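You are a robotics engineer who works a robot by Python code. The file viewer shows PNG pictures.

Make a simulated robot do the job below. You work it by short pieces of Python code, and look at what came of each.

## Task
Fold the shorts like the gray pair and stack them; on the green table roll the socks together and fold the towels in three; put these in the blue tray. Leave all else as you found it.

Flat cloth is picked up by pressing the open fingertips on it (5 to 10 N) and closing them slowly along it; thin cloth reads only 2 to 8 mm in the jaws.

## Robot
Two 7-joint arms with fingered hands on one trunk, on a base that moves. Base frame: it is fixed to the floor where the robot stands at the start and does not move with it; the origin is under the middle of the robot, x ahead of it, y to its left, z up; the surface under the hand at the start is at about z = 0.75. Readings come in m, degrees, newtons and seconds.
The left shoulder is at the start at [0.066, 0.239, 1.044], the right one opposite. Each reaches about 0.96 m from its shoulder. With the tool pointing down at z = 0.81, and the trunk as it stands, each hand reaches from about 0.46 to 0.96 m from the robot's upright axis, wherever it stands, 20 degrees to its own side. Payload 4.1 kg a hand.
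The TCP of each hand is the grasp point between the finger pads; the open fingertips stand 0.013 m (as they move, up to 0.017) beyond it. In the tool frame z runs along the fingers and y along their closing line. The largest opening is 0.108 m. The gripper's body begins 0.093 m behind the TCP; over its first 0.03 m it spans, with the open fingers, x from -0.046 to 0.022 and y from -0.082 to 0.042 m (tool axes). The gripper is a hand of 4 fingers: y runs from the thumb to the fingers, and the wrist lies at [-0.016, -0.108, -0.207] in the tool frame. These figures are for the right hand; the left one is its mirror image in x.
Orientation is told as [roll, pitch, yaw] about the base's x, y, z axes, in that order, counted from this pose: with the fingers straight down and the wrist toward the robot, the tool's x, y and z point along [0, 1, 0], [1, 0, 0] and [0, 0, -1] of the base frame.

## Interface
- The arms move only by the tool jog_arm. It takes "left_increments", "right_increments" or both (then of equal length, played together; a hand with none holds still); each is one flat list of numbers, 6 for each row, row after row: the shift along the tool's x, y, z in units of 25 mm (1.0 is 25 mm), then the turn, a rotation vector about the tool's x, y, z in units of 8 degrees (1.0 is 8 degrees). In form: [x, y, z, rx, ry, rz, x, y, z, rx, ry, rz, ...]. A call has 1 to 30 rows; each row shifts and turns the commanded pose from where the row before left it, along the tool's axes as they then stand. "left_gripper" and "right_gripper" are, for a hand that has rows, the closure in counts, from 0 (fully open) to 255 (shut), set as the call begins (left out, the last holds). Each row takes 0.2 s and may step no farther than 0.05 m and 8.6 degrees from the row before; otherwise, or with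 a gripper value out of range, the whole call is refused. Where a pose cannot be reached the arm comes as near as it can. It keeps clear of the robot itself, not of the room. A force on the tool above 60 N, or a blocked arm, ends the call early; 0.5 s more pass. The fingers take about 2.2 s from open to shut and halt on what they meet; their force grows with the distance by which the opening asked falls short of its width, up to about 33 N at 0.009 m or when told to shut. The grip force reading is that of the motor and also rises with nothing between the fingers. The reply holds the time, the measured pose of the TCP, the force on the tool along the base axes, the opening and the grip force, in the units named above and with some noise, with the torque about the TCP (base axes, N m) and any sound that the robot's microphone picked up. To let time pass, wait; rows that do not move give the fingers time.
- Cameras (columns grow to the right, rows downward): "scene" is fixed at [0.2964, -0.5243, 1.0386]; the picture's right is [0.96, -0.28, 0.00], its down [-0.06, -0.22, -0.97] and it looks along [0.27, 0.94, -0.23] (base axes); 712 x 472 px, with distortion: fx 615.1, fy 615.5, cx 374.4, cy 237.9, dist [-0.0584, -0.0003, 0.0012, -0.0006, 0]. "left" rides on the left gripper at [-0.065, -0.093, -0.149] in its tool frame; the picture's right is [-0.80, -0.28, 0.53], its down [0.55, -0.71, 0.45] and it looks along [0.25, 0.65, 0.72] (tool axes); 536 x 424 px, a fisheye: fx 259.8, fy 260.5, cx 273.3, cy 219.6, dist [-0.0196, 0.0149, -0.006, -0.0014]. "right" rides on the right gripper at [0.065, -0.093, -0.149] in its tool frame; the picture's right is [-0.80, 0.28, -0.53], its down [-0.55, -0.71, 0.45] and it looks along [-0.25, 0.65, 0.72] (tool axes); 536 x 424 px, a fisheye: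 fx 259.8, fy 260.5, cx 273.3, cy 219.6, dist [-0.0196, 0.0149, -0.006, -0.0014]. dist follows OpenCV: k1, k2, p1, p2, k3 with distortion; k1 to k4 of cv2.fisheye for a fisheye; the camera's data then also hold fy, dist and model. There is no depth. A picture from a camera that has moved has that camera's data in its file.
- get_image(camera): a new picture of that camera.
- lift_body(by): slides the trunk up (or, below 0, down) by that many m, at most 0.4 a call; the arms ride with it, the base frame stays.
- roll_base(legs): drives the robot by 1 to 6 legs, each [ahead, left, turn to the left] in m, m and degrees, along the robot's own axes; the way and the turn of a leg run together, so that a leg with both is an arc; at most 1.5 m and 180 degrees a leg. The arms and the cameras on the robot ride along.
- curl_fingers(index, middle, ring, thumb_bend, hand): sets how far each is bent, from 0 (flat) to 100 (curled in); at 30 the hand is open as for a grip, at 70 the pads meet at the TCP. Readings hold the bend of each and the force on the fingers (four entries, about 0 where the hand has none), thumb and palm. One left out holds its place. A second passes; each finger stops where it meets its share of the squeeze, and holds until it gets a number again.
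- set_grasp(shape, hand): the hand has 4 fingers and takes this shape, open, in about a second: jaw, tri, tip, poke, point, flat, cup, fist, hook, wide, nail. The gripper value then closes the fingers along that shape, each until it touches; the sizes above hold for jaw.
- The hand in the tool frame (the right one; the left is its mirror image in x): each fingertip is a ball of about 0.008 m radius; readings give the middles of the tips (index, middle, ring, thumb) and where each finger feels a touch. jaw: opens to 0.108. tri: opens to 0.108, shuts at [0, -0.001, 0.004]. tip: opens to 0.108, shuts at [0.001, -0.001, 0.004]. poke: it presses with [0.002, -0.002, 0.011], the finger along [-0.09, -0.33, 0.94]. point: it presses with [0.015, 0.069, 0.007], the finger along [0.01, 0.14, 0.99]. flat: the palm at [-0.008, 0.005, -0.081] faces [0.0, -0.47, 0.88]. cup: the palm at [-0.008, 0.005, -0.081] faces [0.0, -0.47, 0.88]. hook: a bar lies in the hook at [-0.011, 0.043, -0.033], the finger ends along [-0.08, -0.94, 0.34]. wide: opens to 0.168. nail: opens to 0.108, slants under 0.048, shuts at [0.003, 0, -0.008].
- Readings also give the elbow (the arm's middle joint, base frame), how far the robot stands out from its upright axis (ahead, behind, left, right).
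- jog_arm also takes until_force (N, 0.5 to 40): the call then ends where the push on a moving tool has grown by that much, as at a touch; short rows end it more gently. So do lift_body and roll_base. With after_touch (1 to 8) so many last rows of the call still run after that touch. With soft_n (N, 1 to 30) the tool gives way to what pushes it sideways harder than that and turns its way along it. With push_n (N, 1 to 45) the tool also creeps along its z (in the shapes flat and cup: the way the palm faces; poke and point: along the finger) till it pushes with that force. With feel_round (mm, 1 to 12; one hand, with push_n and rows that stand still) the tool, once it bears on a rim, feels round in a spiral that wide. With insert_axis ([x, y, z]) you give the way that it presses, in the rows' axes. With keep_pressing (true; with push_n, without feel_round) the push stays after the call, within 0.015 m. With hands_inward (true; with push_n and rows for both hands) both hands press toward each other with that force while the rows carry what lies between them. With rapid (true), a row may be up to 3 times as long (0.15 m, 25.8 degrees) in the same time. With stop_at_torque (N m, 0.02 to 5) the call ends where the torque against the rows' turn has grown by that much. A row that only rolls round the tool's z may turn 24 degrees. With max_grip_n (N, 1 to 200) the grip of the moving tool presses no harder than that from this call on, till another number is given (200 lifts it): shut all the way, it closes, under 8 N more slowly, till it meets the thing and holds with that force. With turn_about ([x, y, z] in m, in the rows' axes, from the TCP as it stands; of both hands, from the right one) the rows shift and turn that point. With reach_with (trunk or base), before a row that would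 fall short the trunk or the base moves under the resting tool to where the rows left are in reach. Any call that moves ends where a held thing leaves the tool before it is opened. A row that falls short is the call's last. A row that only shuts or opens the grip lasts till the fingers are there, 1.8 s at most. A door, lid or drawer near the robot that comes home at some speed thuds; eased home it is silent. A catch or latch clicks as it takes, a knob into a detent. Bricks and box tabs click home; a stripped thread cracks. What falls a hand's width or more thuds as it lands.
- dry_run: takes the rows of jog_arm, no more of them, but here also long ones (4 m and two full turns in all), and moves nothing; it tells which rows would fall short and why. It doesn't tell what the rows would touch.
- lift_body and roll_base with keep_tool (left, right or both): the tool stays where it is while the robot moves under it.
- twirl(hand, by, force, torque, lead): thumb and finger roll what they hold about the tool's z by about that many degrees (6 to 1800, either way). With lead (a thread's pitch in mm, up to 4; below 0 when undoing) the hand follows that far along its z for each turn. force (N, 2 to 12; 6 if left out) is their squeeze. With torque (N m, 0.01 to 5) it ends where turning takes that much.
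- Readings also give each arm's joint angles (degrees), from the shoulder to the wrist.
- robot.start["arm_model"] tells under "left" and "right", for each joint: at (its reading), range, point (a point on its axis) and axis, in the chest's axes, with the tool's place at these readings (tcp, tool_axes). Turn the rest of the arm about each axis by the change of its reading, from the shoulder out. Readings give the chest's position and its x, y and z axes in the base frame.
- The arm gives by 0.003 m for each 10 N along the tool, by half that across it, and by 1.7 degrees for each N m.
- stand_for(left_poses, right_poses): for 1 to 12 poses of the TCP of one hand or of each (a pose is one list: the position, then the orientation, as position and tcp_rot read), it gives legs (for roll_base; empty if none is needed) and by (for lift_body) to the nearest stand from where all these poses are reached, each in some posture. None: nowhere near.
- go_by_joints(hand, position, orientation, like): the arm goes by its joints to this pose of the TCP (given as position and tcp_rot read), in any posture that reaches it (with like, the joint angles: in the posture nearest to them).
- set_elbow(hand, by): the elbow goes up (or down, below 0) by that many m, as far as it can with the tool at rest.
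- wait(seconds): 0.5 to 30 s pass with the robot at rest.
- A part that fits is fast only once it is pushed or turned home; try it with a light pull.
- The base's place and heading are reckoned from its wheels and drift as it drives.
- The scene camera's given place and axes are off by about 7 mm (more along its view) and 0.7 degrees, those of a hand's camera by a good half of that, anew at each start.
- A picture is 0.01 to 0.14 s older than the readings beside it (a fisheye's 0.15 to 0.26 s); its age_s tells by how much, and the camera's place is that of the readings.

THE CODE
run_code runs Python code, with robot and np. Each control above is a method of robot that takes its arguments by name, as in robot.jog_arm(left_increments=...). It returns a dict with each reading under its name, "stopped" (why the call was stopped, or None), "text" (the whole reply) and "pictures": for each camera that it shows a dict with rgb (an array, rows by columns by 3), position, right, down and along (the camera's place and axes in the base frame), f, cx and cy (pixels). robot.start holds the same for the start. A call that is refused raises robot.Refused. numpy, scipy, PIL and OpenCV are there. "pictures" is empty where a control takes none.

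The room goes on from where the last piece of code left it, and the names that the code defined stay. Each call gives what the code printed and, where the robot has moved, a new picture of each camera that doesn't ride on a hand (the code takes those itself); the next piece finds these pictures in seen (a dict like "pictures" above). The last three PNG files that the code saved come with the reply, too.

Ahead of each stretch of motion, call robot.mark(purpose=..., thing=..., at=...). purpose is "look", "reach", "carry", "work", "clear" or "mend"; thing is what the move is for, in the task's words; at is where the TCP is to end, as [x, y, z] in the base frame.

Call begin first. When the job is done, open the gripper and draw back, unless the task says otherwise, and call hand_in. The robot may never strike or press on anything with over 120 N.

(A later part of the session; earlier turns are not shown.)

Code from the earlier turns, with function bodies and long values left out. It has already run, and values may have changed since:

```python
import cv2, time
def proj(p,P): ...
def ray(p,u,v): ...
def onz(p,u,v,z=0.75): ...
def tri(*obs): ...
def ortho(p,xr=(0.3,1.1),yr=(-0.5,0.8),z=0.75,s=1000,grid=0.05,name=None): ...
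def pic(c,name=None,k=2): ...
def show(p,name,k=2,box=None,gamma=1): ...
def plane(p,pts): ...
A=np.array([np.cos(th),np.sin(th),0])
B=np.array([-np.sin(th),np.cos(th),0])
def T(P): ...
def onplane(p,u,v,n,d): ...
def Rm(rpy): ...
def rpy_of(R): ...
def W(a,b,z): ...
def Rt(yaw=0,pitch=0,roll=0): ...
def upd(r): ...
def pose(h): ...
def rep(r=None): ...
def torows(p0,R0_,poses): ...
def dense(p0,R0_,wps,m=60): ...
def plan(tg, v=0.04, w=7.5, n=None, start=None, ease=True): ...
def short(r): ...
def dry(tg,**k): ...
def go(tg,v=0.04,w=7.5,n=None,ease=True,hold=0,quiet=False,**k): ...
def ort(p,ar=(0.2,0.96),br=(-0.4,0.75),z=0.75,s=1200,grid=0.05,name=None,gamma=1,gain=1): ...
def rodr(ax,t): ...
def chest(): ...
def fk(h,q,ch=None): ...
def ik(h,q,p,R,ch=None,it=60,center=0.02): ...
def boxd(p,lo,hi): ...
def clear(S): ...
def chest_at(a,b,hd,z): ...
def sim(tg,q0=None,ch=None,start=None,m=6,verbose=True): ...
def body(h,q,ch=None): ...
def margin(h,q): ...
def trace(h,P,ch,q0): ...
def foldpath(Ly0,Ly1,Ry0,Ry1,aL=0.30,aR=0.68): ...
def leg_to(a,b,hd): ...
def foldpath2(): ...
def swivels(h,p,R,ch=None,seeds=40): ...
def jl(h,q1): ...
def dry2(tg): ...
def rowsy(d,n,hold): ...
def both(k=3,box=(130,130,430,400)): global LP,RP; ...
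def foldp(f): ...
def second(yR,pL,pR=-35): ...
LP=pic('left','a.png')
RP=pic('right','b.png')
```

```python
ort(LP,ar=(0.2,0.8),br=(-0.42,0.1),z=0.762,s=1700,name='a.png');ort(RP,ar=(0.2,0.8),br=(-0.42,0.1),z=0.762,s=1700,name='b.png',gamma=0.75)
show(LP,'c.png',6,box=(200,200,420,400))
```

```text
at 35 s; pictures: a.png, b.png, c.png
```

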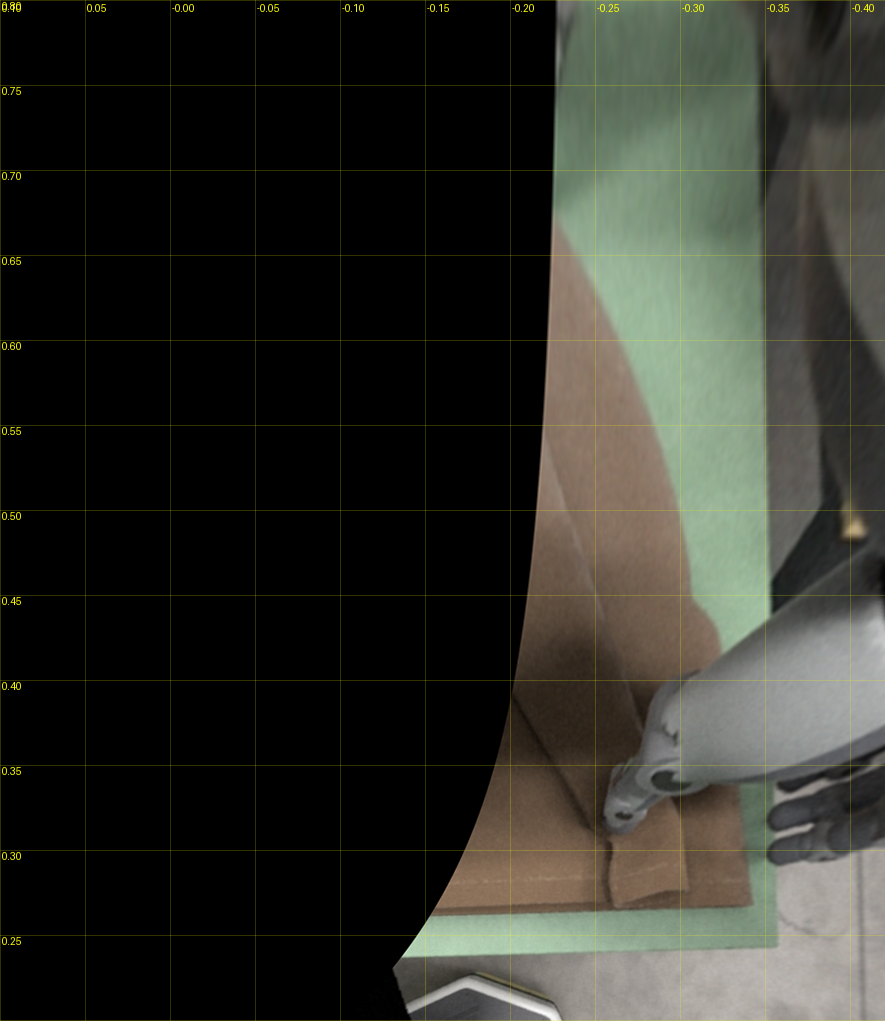

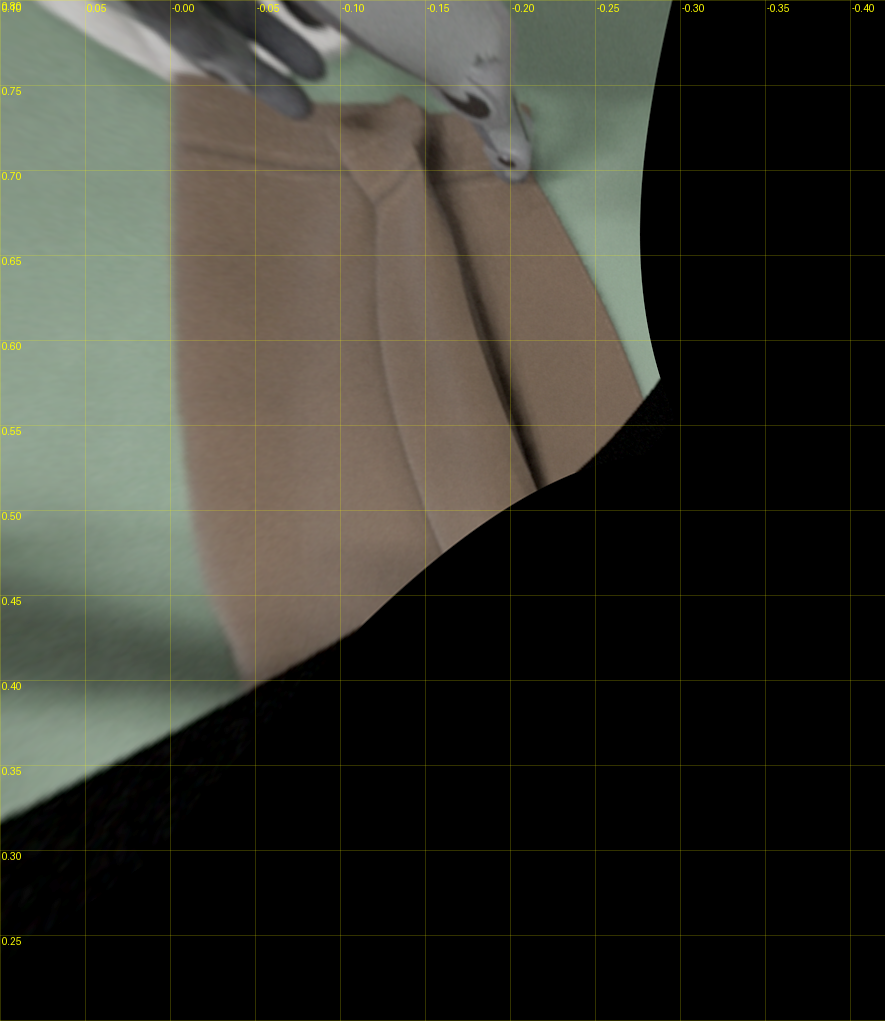

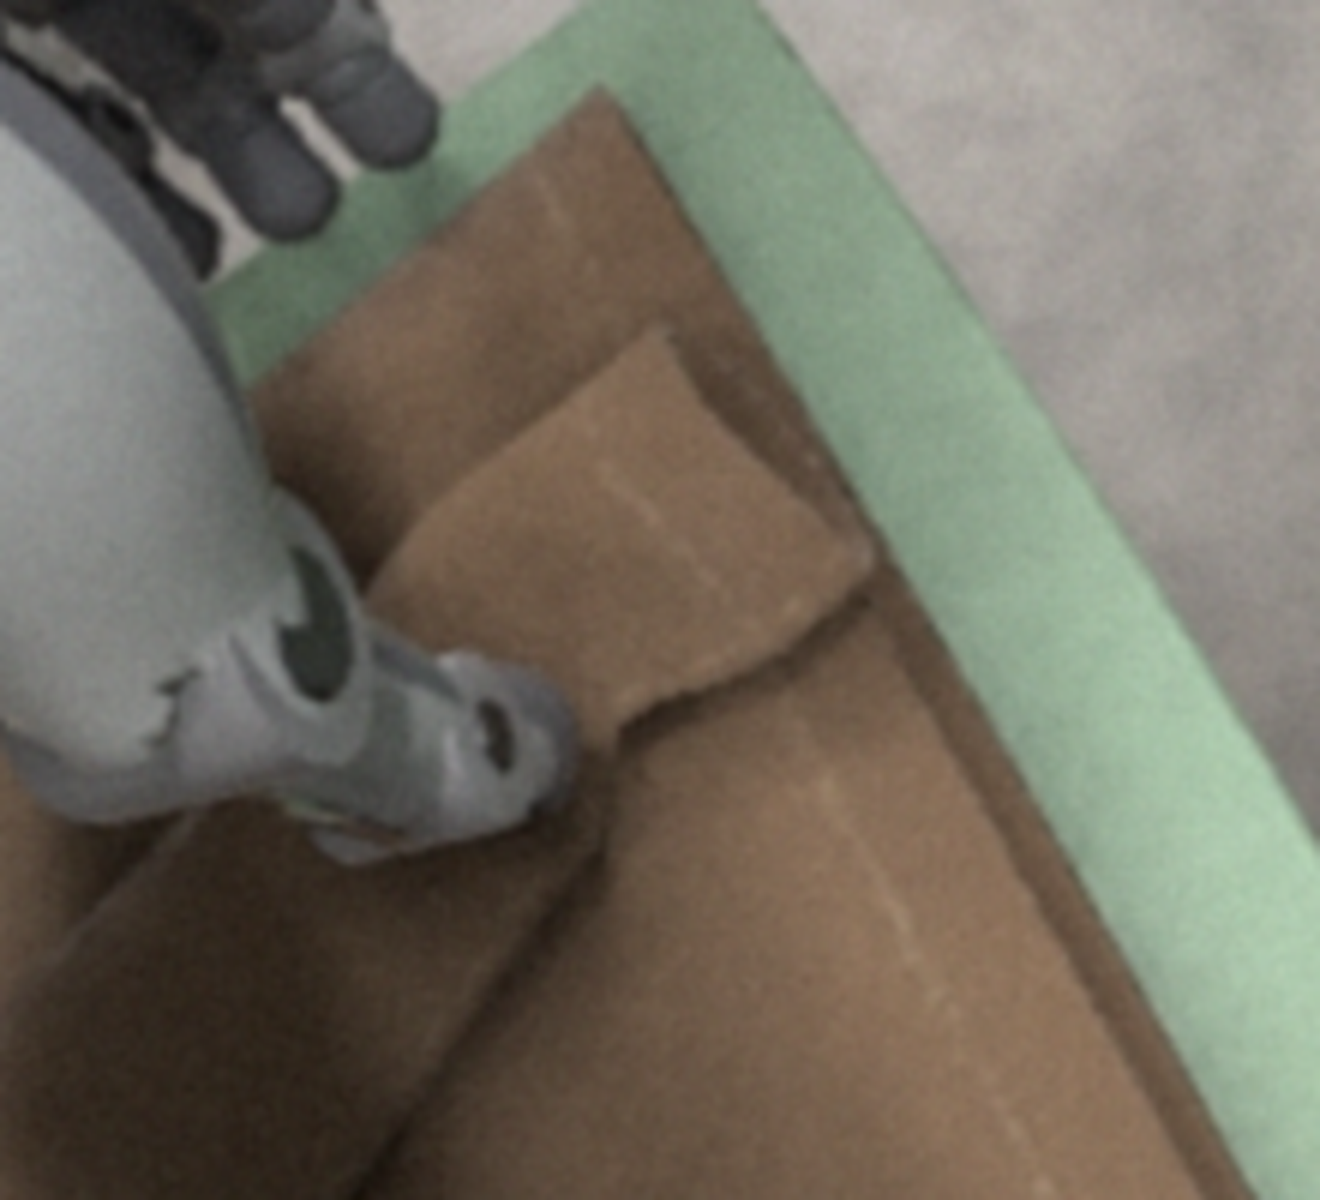

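```python
sL=W(0.378,-0.220,0.785);sR=W(0.60,-0.135,0.785);dirS=0.25*A-0.97*B
for yL,yR in [(-75,65),(-70,50),(-60,45),(-80,35)]:
    tg={'left':[(W(0.32,-0.27,0.81),Rt(-88)),(sL,Rt(yL)),(sL+0.125*dirS-[0,0,0.015],Rt(yL))],'right':[(W(0.65,-0.16,0.81),Rt(70,-8)),(sR,Rt(yR)),(sR+0.135*dirS-[0,0,0.015],Rt(yR))]}
    print(yL,yR);q=sim(tg,m=3)[0];print(np.round(q['left']),np.round(T(fk('right',q['right'])[2][3]),2));dry2(tg)
```

```text
-75 65
err {'left': np.float64(0.0), 'right': np.float64(0.0)} clear {'left': (np.float64(0.069), 'palm-table', 3.0), 'right': (np.float64(0.039), 'wrist-shelf', 1.0)} mutual (np.float64(0.059), 'palm/upper', 0.0)
[101. -15. -86.  74.  86. -38.  13.] [ 0.32 -0.56  1.  ]
every row is in reach
-70 50
err {'left': np.float64(0.0), 'right': np.float64(0.0)} clear {'left': (np.float64(0.069), 'palm-table', 3.0), 'right': (np.float64(0.039), 'wrist-shelf', 1.0)} mutual (np.float64(0.051), 'wr2/cam', 2.0)
[101. -15. -87.  76.  79. -38.  23.] [ 0.31 -0.57  1.01]
every row is in reach
-60 45
err {'left': np.float64(0.0), 'right': np.float64(0.0)} clear {'left': (np.float64(0.069), 'palm-table', 3.0), 'right': (np.float64(0.039), 'wrist-shelf', 1.0)} mutual (np.float64(0.059), 'wr2/cam', 2.0)
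[101. -15. -88.  79.  68. -41.  42.] [ 0.3  -0.57  1.01]
every row is in reach
-80 35
err {'left': np.float64(0.0), 'right': np.float64(0.0)} clear {'left': (np.float64(0.069), 'palm-table', 3.0), 'right': (np.float64(0.039), 'wrist-shelf', 1.0)} mutual (np.float64(0.028), 'wrist/cam', 2.0)
[100. -16. -83.  72.  91. -40.   2.] [ 0.3  -0.57  1.  ]
every row is in reach
at 35 s; pictures: scene
```

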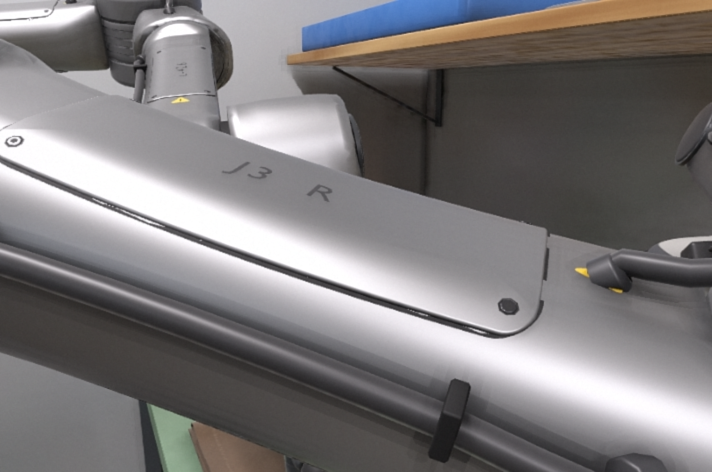

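```python
robot.mark(purpose="mend",thing="shorts",at=list(sL))
tg={'left':[(W(0.32,-0.27,0.81),Rt(-88)),(W(0.37,-0.225,0.80),Rt(-76)),(sL-[0,0,0.007],Rt(-75))],'right':[(W(0.65,-0.16,0.805),Rt(70,-8)),(W(0.605,-0.138,0.80),Rt(70)),(sR-[0,0,0.007],Rt(70))]}
go(tg,n=9,left_gripper=245,right_gripper=245)
r=robot.jog_arm(left_increments=[0.]*6*7,right_increments=[0.]*6*7,push_n=3);rep(r)
print(r['left_fingertips'],r['right_fingertips'])
time.sleep(0.3);both(2.6)
```

```text
t 37.8 stopped None
  left T [ 0.3778 -0.2199  0.7778] rpy [  0.   0. -75.] F [1.5, -1.2, -0.6] w 0.0059 ff 0.1 elb [0.27 0.2  1.09] q [99.9, 3.9, -92.4, 100.8, 73.9, -33.1, 27.1]
  right T [ 0.5998 -0.1354  0.7784] rpy [ 0.1  0.2 70.1] F [1.7, -0.9, 1.0] w 0.0051 ff 0.1 elb [ 0.36 -0.51  0.97] q [33.9, 72.6, -32.8, 113.9, 81.2, -58.2, -3.7]
  base [-0.0845, -0.0872, 34.1] chest [-0.0803, -0.0908, 1.0438]
t 39.5 stopped None
  left T [ 0.3782 -0.2205  0.7692] rpy [  0.   0. -75.] F [2.3, -0.5, 1.6] w 0.0051 ff 0.1 elb [0.27 0.2  1.08] q [99.0, 3.4, -93.0, 100.2, 72.9, -32.9, 27.1]
  right T [ 0.6    -0.1353  0.7754] rpy [ 0.1  0.1 70.1] F [0.3, -0.8, 1.2] w 0.0051 ff 0.0 elb [ 0.36 -0.51  0.97] q [33.8, 72.4, -32.9, 113.7, 81.0, -58.0, -3.8]
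  base [-0.0845, -0.0872, 34.1] chest [-0.0804, -0.0908, 1.0438]
[[-0.0093, 0.0091, 0.004], [0.0102, 0.0096, 0.0042], [0.0273, 0.0103, 0.0008], [-0.0007, -0.0101, 0.0033]] [[0.0086, 0.0105, 0.0038], [-0.009, 0.01, 0.0043], [-0.0266, 0.0103, 0.001], [0.0006, -0.0111, 0.0022]]
at 40 s; pictures: scene, both.png
```

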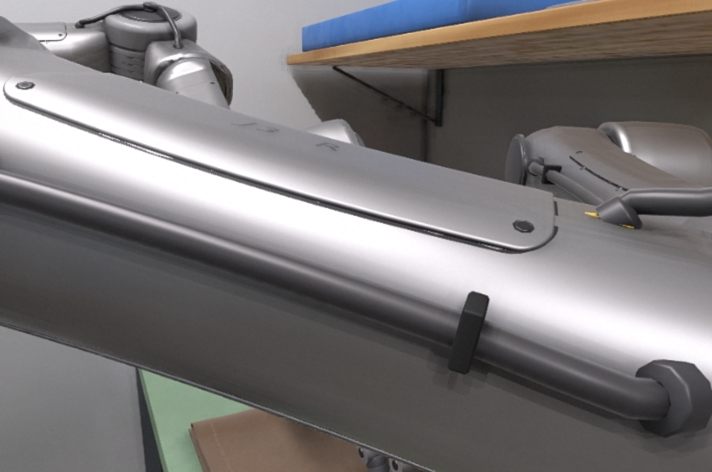

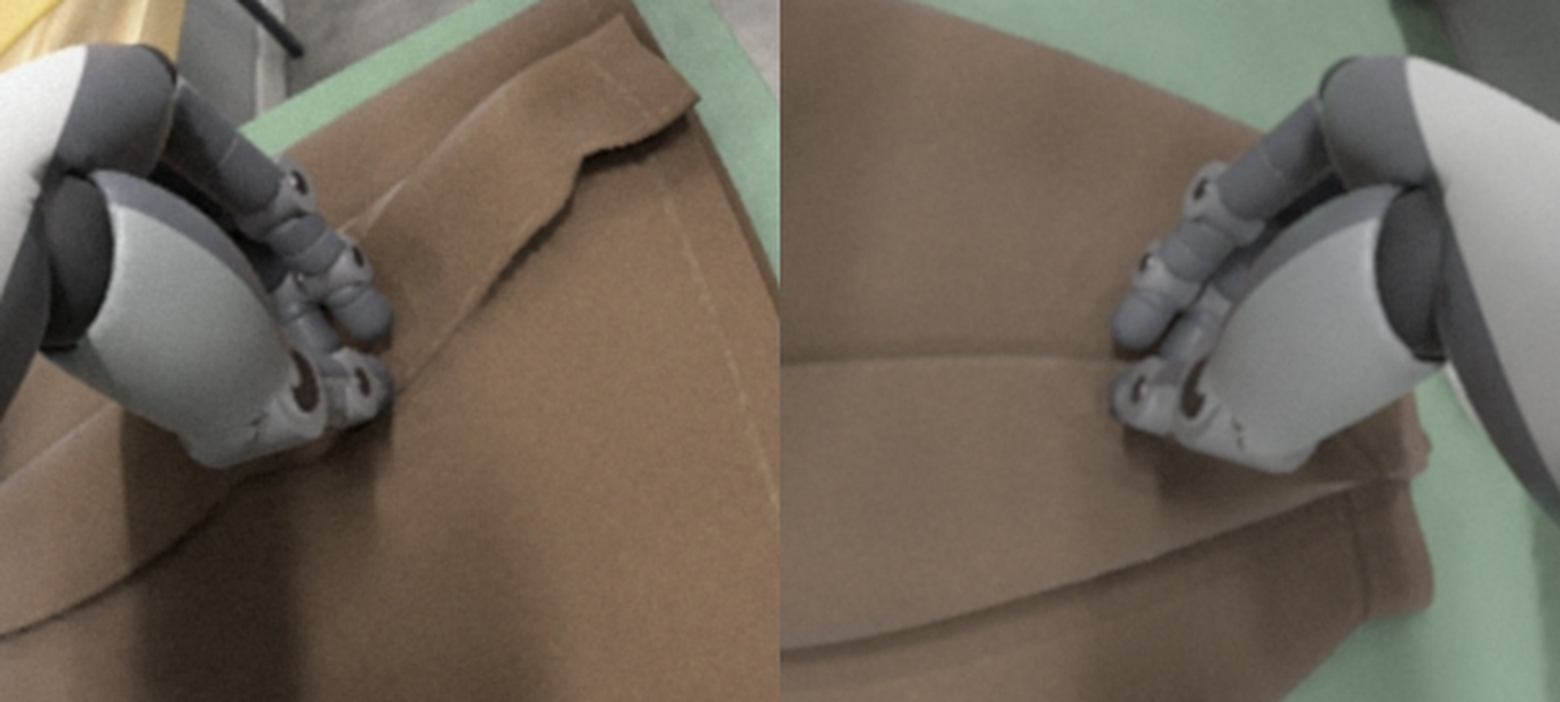

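```python
pL=W(0.378,-0.2205,0.7688);pR=W(0.602,-0.143,0.769)
go({'left':[(pL,Rt(-75)),(pL+0.05*dirS,Rt(-75))],'right':[(pR,Rt(70,-3)),(pR+0.05*dirS,Rt(70,-3))]},v=0.008)
time.sleep(0.3)
LP=pic('left','a.png');RP=pic('right','b.png')
```

```text
t 41.8 stopped None
  left T [ 0.3904 -0.2685  0.7683] rpy [  0.   0. -75.] F [1.6, 0.4, 0.7] w 0.0051 ff 2.5 elb [0.27 0.15 1.08] q [100.4, -3.9, -91.1, 91.1, 78.0, -33.7, 23.1]
  right T [ 0.6143 -0.1916  0.7694] rpy [-0.1 -3.  70.1] F [-0.9, 2.1, 3.6] w 0.0047 ff 0.1 elb [ 0.33 -0.54  0.98] q [26.6, 77.3, -27.7, 110.3, 89.6, -52.6, -15.2]
  base [-0.0845, -0.0872, 34.1] chest [-0.0809, -0.0911, 1.0438]
at 42 s; pictures: scene, a.png, b.png
```

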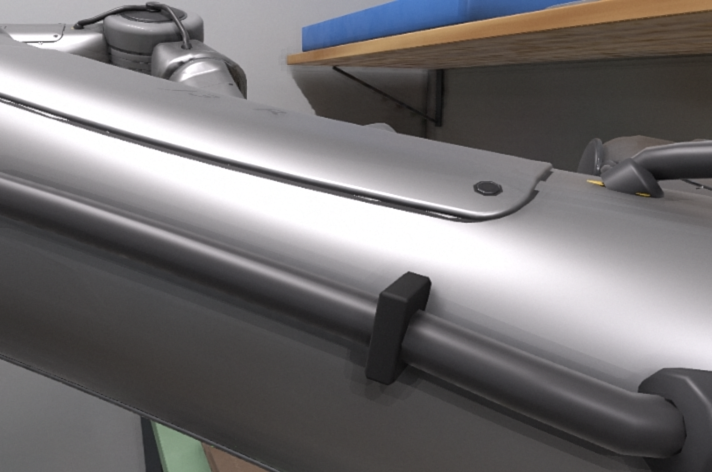

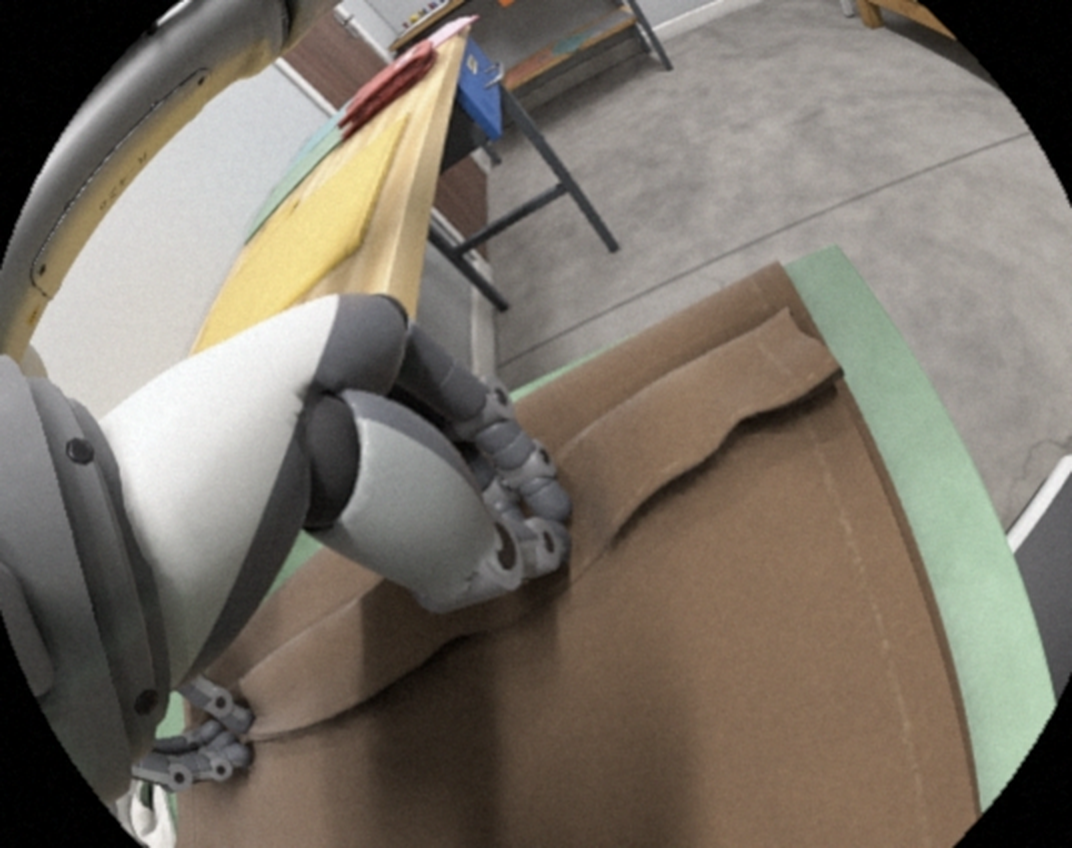

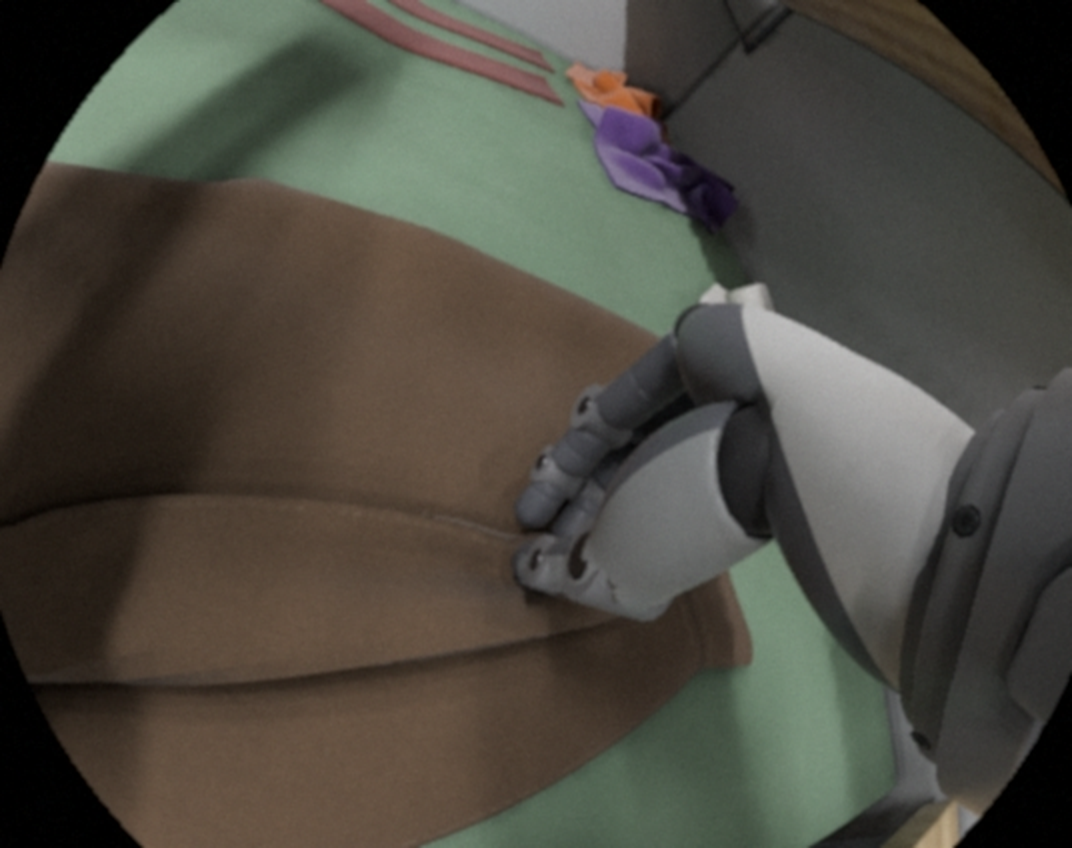

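```python
ort(RP,ar=(0.2,0.8),br=(-0.42,0.1),z=0.758,s=1700,name='b.png',gamma=0.75)
hL=W(0.565,-0.082,0.775)
tg={'left':[(W(0.395,-0.255,0.80),Rt(-75)),(W(0.47,-0.10,0.805),Rt(-72)),(hL+[0,0,0.02],Rt(-70)),(hL,Rt(-70))]}
sim(tg,verbose=2);dry2(tg)
```

```text
0 {'left': ([100, -4, -91, 91, 78, -34, 23], [0.27, 0.15, 1.08])}
1 {'left': ([100, -1, -86, 93, 81, -38, 20], [0.27, 0.17, 1.08])}
2 {'left': ([92, 15, -83, 94, 92, -42, -1], [0.26, 0.28, 1.07])}
3 {'left': ([89, 5, -74, 66, 100, -52, -22], [0.27, 0.23, 1.04])}
4 {'left': ([86, 4, -73, 65, 96, -53, -23], [0.27, 0.23, 1.01])}
err {'left': np.float64(0.0)} clear {'left': (np.float64(0.053), 'wrist-shelf', 3.0)} mutual (np.float64(0.009), 'fing/fing', 4.0)
every row is in reach
at 42 s; pictures: scene, b.png
```

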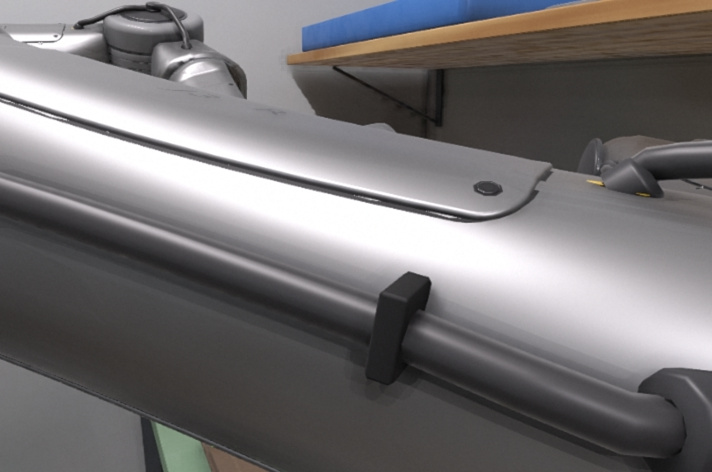

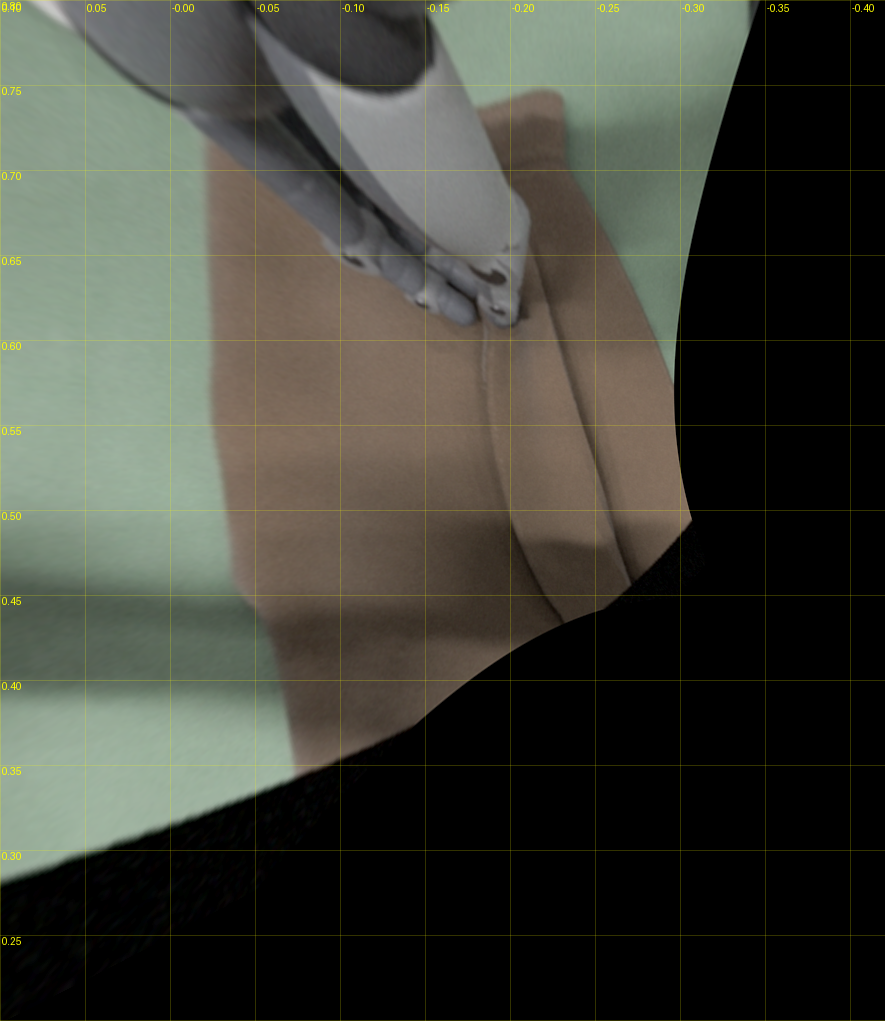

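```python
hL=W(0.565,-0.066,0.773)
robot.mark(purpose="mend",thing="shorts",at=list(hL))
go({'left':[(W(0.395,-0.255,0.80),Rt(-75)),(W(0.47,-0.09,0.805),Rt(-72)),(hL+[0,0,0.02],Rt(-70)),(hL,Rt(-70))]},v=0.035,quiet=True)
rep(robot.jog_arm(left_increments=[0.]*6*6,push_n=8))
zL=pose('left')[0][2]
pL=pose('left')[0];pR=pose('right')[0]
go({'left':[(pL-0.03*dirS,Rt(-70))],'right':[(pR+0.06*dirS+[0,0,0.0002],Rt(70,-3))]},v=0.01)
time.sleep(0.3)
LP=pic('left','a.png');RP=pic('right','b.png')
```

```text
t 46.9 stopped None
  left T [ 0.5646 -0.0645  0.7672] rpy [  0.3   0.2 -69.9] F [0.4, 0.6, 9.1] w 0.0047 ff 0.0 elb [0.26 0.24 1.04] q [90.7, 6.9, -81.5, 67.0, 105.0, -46.4, -24.0]
  right T [ 0.6141 -0.1911  0.7689] rpy [-0.1 -3.  70.2] F [0.5, -0.9, 1.6] w 0.0012 ff 0.1 elb [ 0.33 -0.54  0.98] q [26.7, 77.5, -27.6, 110.4, 89.8, -52.6, -15.2]
  base [-0.0845, -0.0872, 34.1] chest [-0.081, -0.0905, 1.0416]
t 49.0 stopped None
  left T [ 0.5568 -0.0368  0.7662] rpy [  0.   -0.4 -69.9] F [1.7, -2.9, 5.0] w 0.0043 ff 0.1 elb [0.26 0.27 1.04] q [89.1, 11.5, -81.2, 71.9, 104.5, -46.0, -24.2]
  right T [ 0.6295 -0.2499  0.7689] rpy [ 0.1 -3.1 69.7] F [0.6, 0.6, 1.1] w 0.0039 ff 0.1 elb [ 0.31 -0.56  0.99] q [22.2, 81.0, -23.1, 104.8, 98.8, -52.9, -25.9]
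  base [-0.0845, -0.0872, 34.1] chest [-0.0805, -0.091, 1.0416]
at 49 s; pictures: scene, a.png, b.png
```

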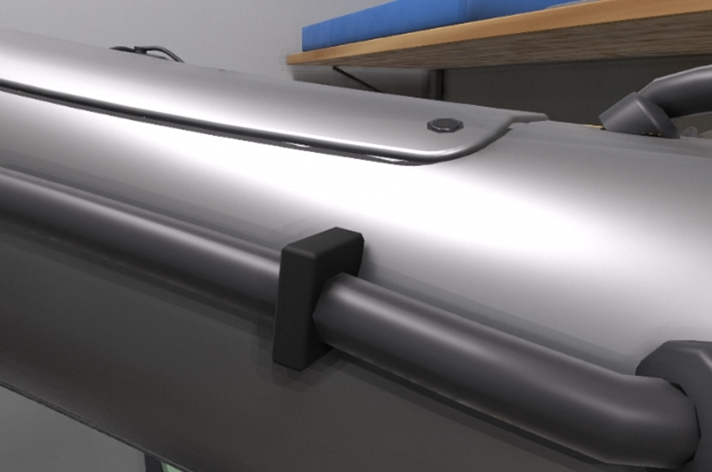

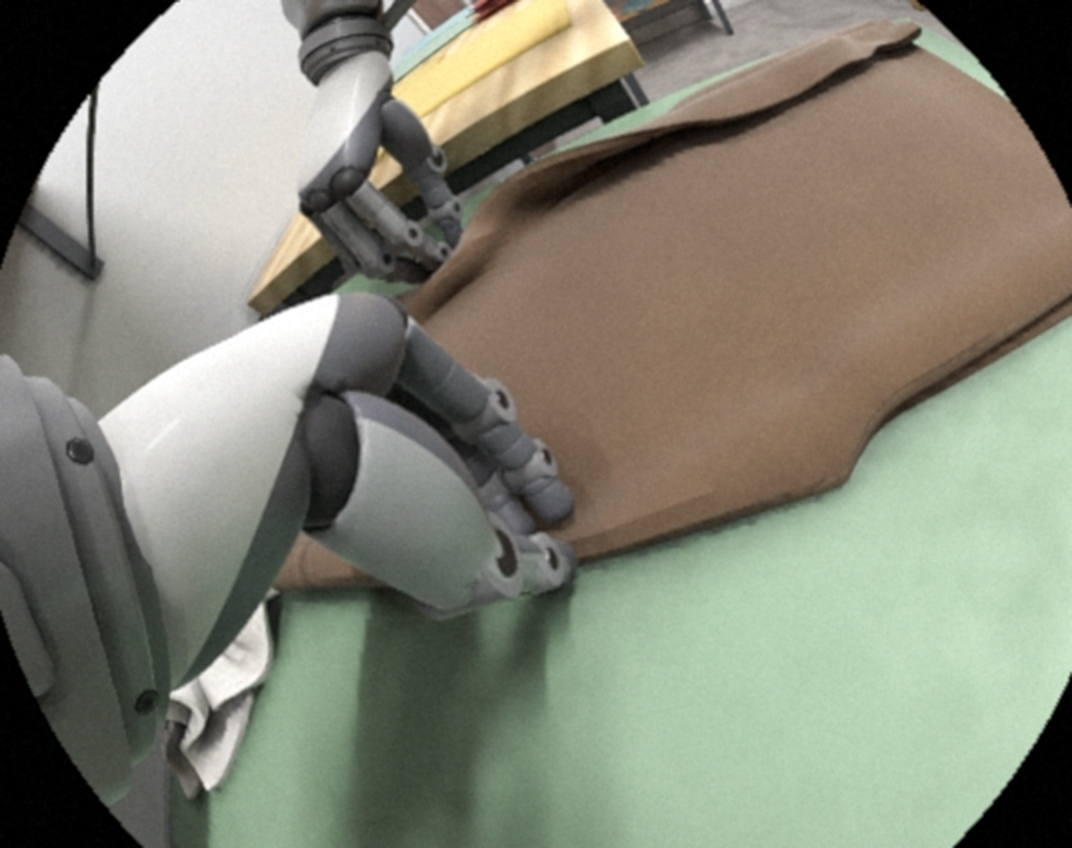

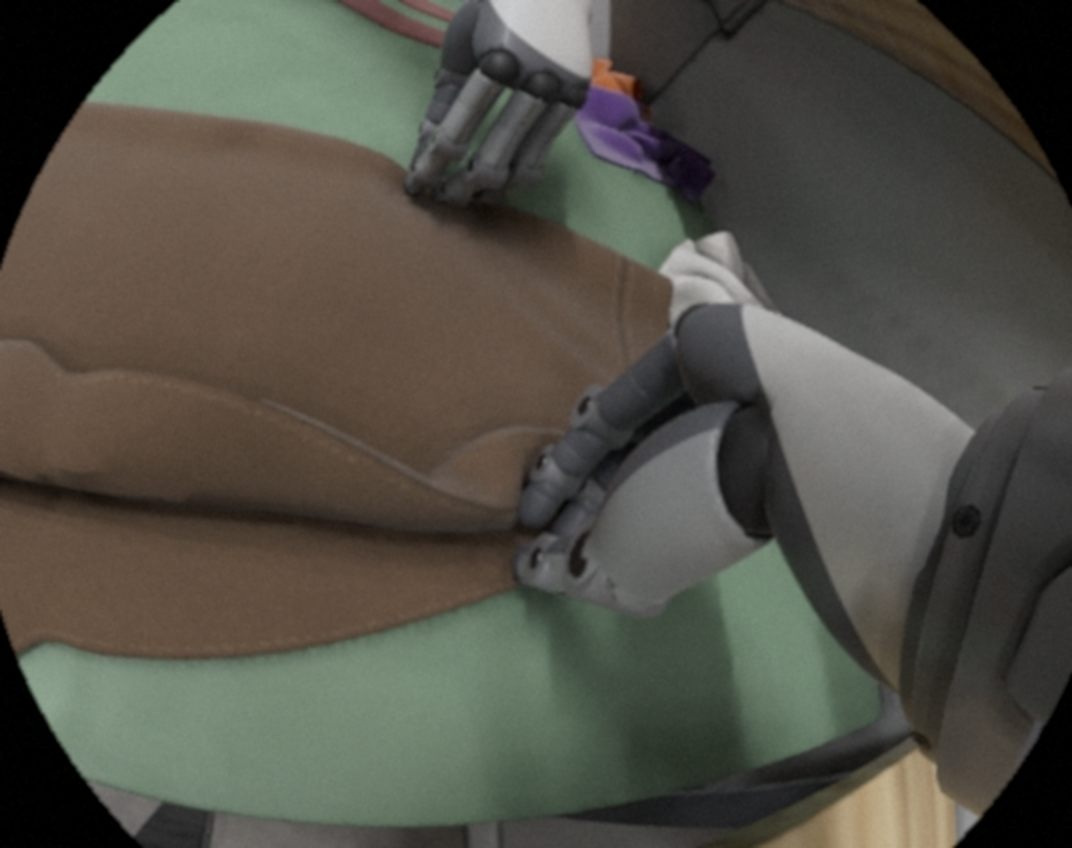

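```python
ort(LP,ar=(0.2,0.8),br=(-0.42,0.1),z=0.757,s=1700,name='a.png');ort(RP,ar=(0.2,0.8),br=(-0.42,0.1),z=0.757,s=1700,name='b.png',gamma=0.75)
show(LP,'c.png',4,box=(130,0,480,220))
```

```text
at 49 s; pictures: a.png, b.png, c.png
```

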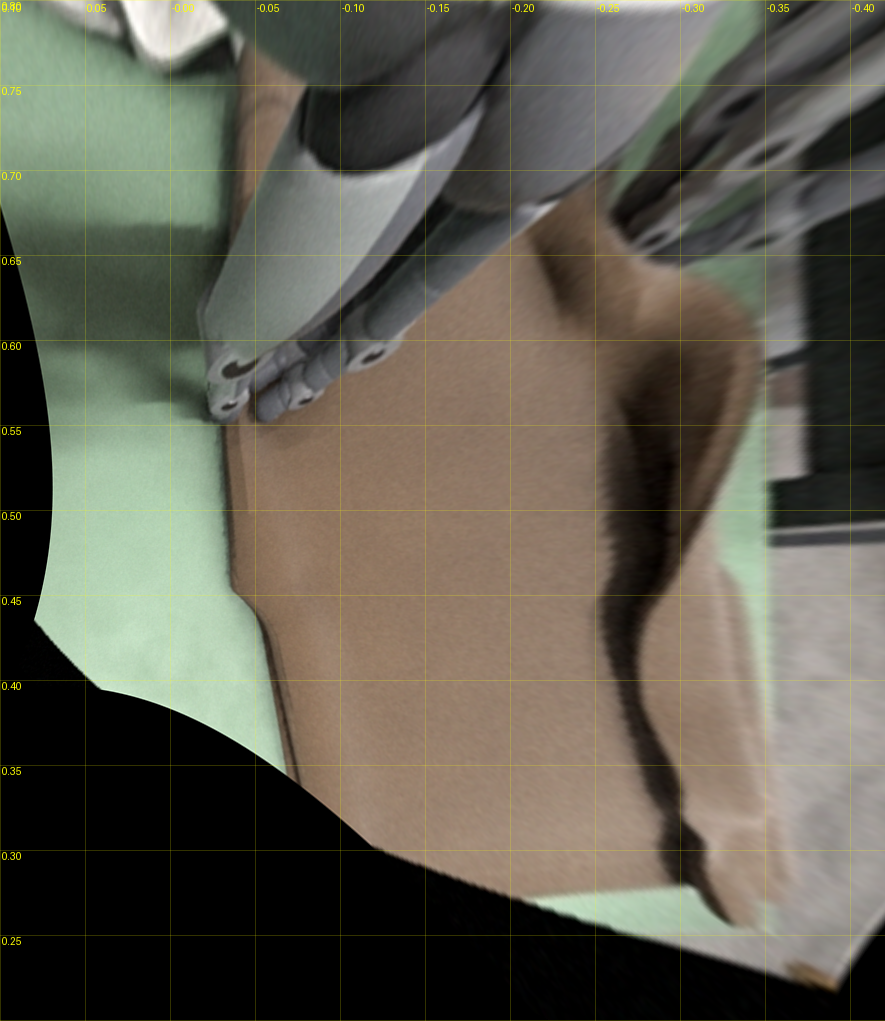

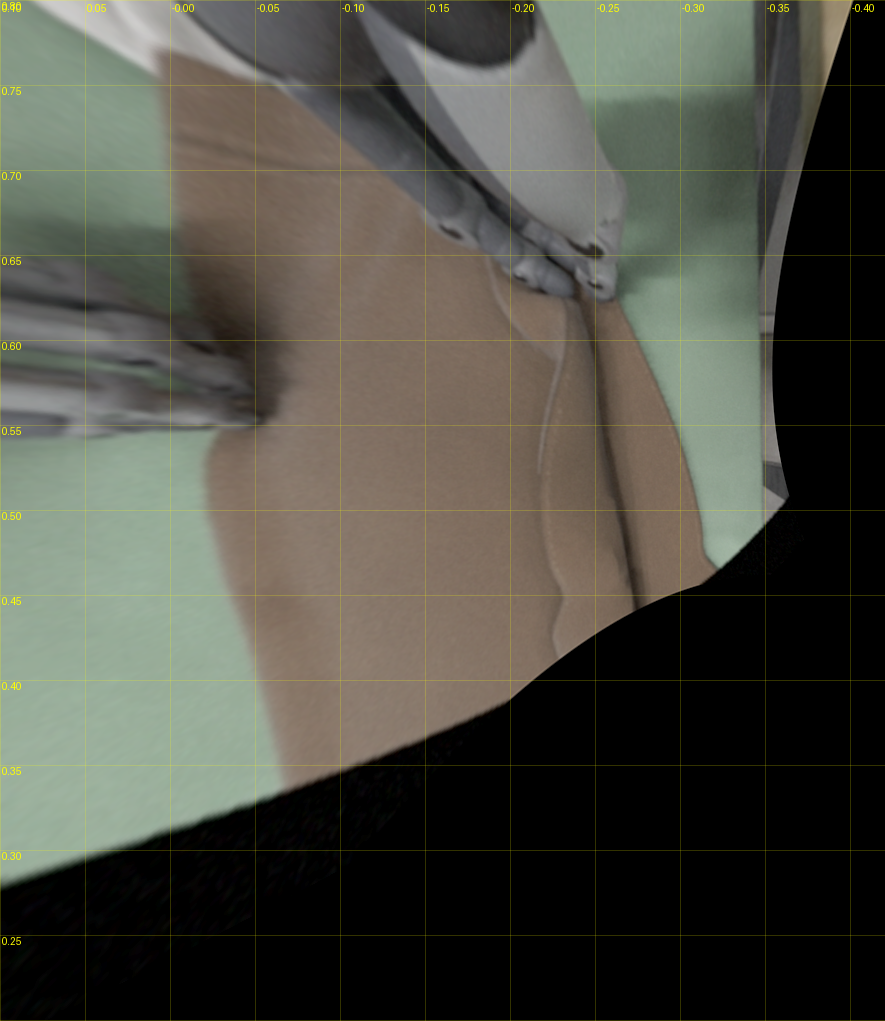

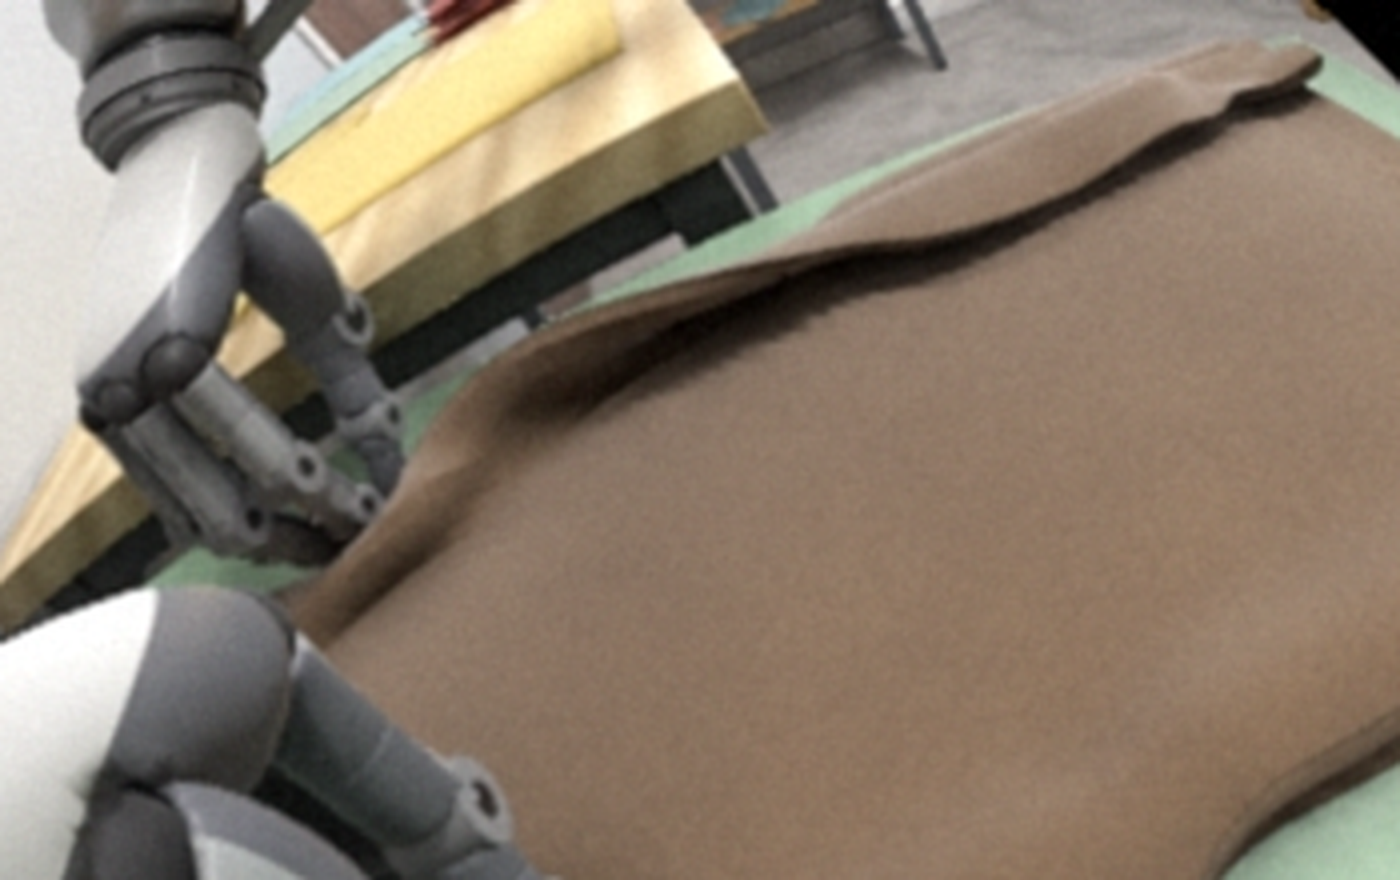

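```python
def stroke(a0,b0,a1,b1,yaw,z=0.7705,up=0.81): 
    return [(W(a0+0.01,b0+0.005,up-0.015),Rt(yaw,-3)),(W(a0,b0,z),Rt(yaw,-3)),(W(a1,b1,z),Rt(yaw,-3))]
tg={'right':[(W(0.63,-0.262,0.80),Rt(70,-3)),(W(0.58,-0.20,0.812),Rt(66,-3))]+stroke(0.52,-0.185,0.545,-0.305,65)+[(W(0.54,-0.30,0.80),Rt(62,-3)),(W(0.48,-0.22,0.812),Rt(60,-3))]+stroke(0.425,-0.195,0.45,-0.33,60)}
q=sim(tg,m=3)[0];print(np.round(q['right']));r=dry2(tg)
```

```text
err {'right': np.float64(0.0267)} clear {'right': (np.float64(0.037), 'wrist-shelf', 1.7)} mutual (np.float64(0.026), 'fing/fing', 3.0)
[  67.  120. -102.  139.   89.  -13.   -9.]
every row is in reach
at 49 s; pictures: scene
```

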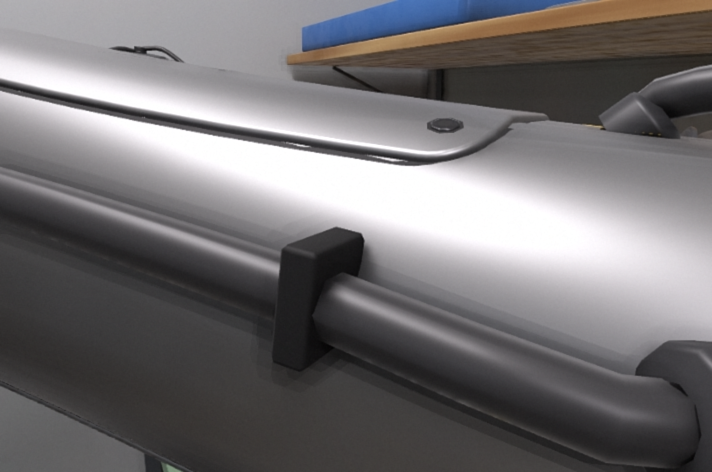

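```python
robot.mark(purpose="mend",thing="shorts",at=list(W(0.545,-0.305,0.77)))
tg={'right':[(W(0.63,-0.262,0.80),Rt(70,-3)),(W(0.58,-0.20,0.812),Rt(66,-3))]+stroke(0.515,-0.185,0.54,-0.305,65)+[(W(0.55,-0.315,0.80),Rt(65,-3))]}
go(tg,v=0.02)
time.sleep(0.3)
LP=pic('left','a.png');RP=pic('right','b.png')
```

```text
t 53.4 stopped None
  left T [ 0.5566 -0.0361  0.7662] rpy [  0.   -0.3 -70. ] F [0.2, -0.1, 6.7] w 0.0043 ff 0.2 elb [0.26 0.27 1.04] q [88.9, 11.3, -81.2, 71.6, 104.6, -46.2, -24.5]
  right T [ 0.5502 -0.3151  0.7992] rpy [ 0.  -3.  65.2] F [1.0, -0.6, -2.3] w 0.0035 ff 0.1 elb [ 0.24 -0.59  1.15] q [-6.5, 107.4, -10.7, 117.4, 120.7, -30.2, -33.1]
  base [-0.0845, -0.0872, 34.1] chest [-0.0812, -0.0911, 1.0435]
at 53 s; pictures: scene, a.png, b.png
```

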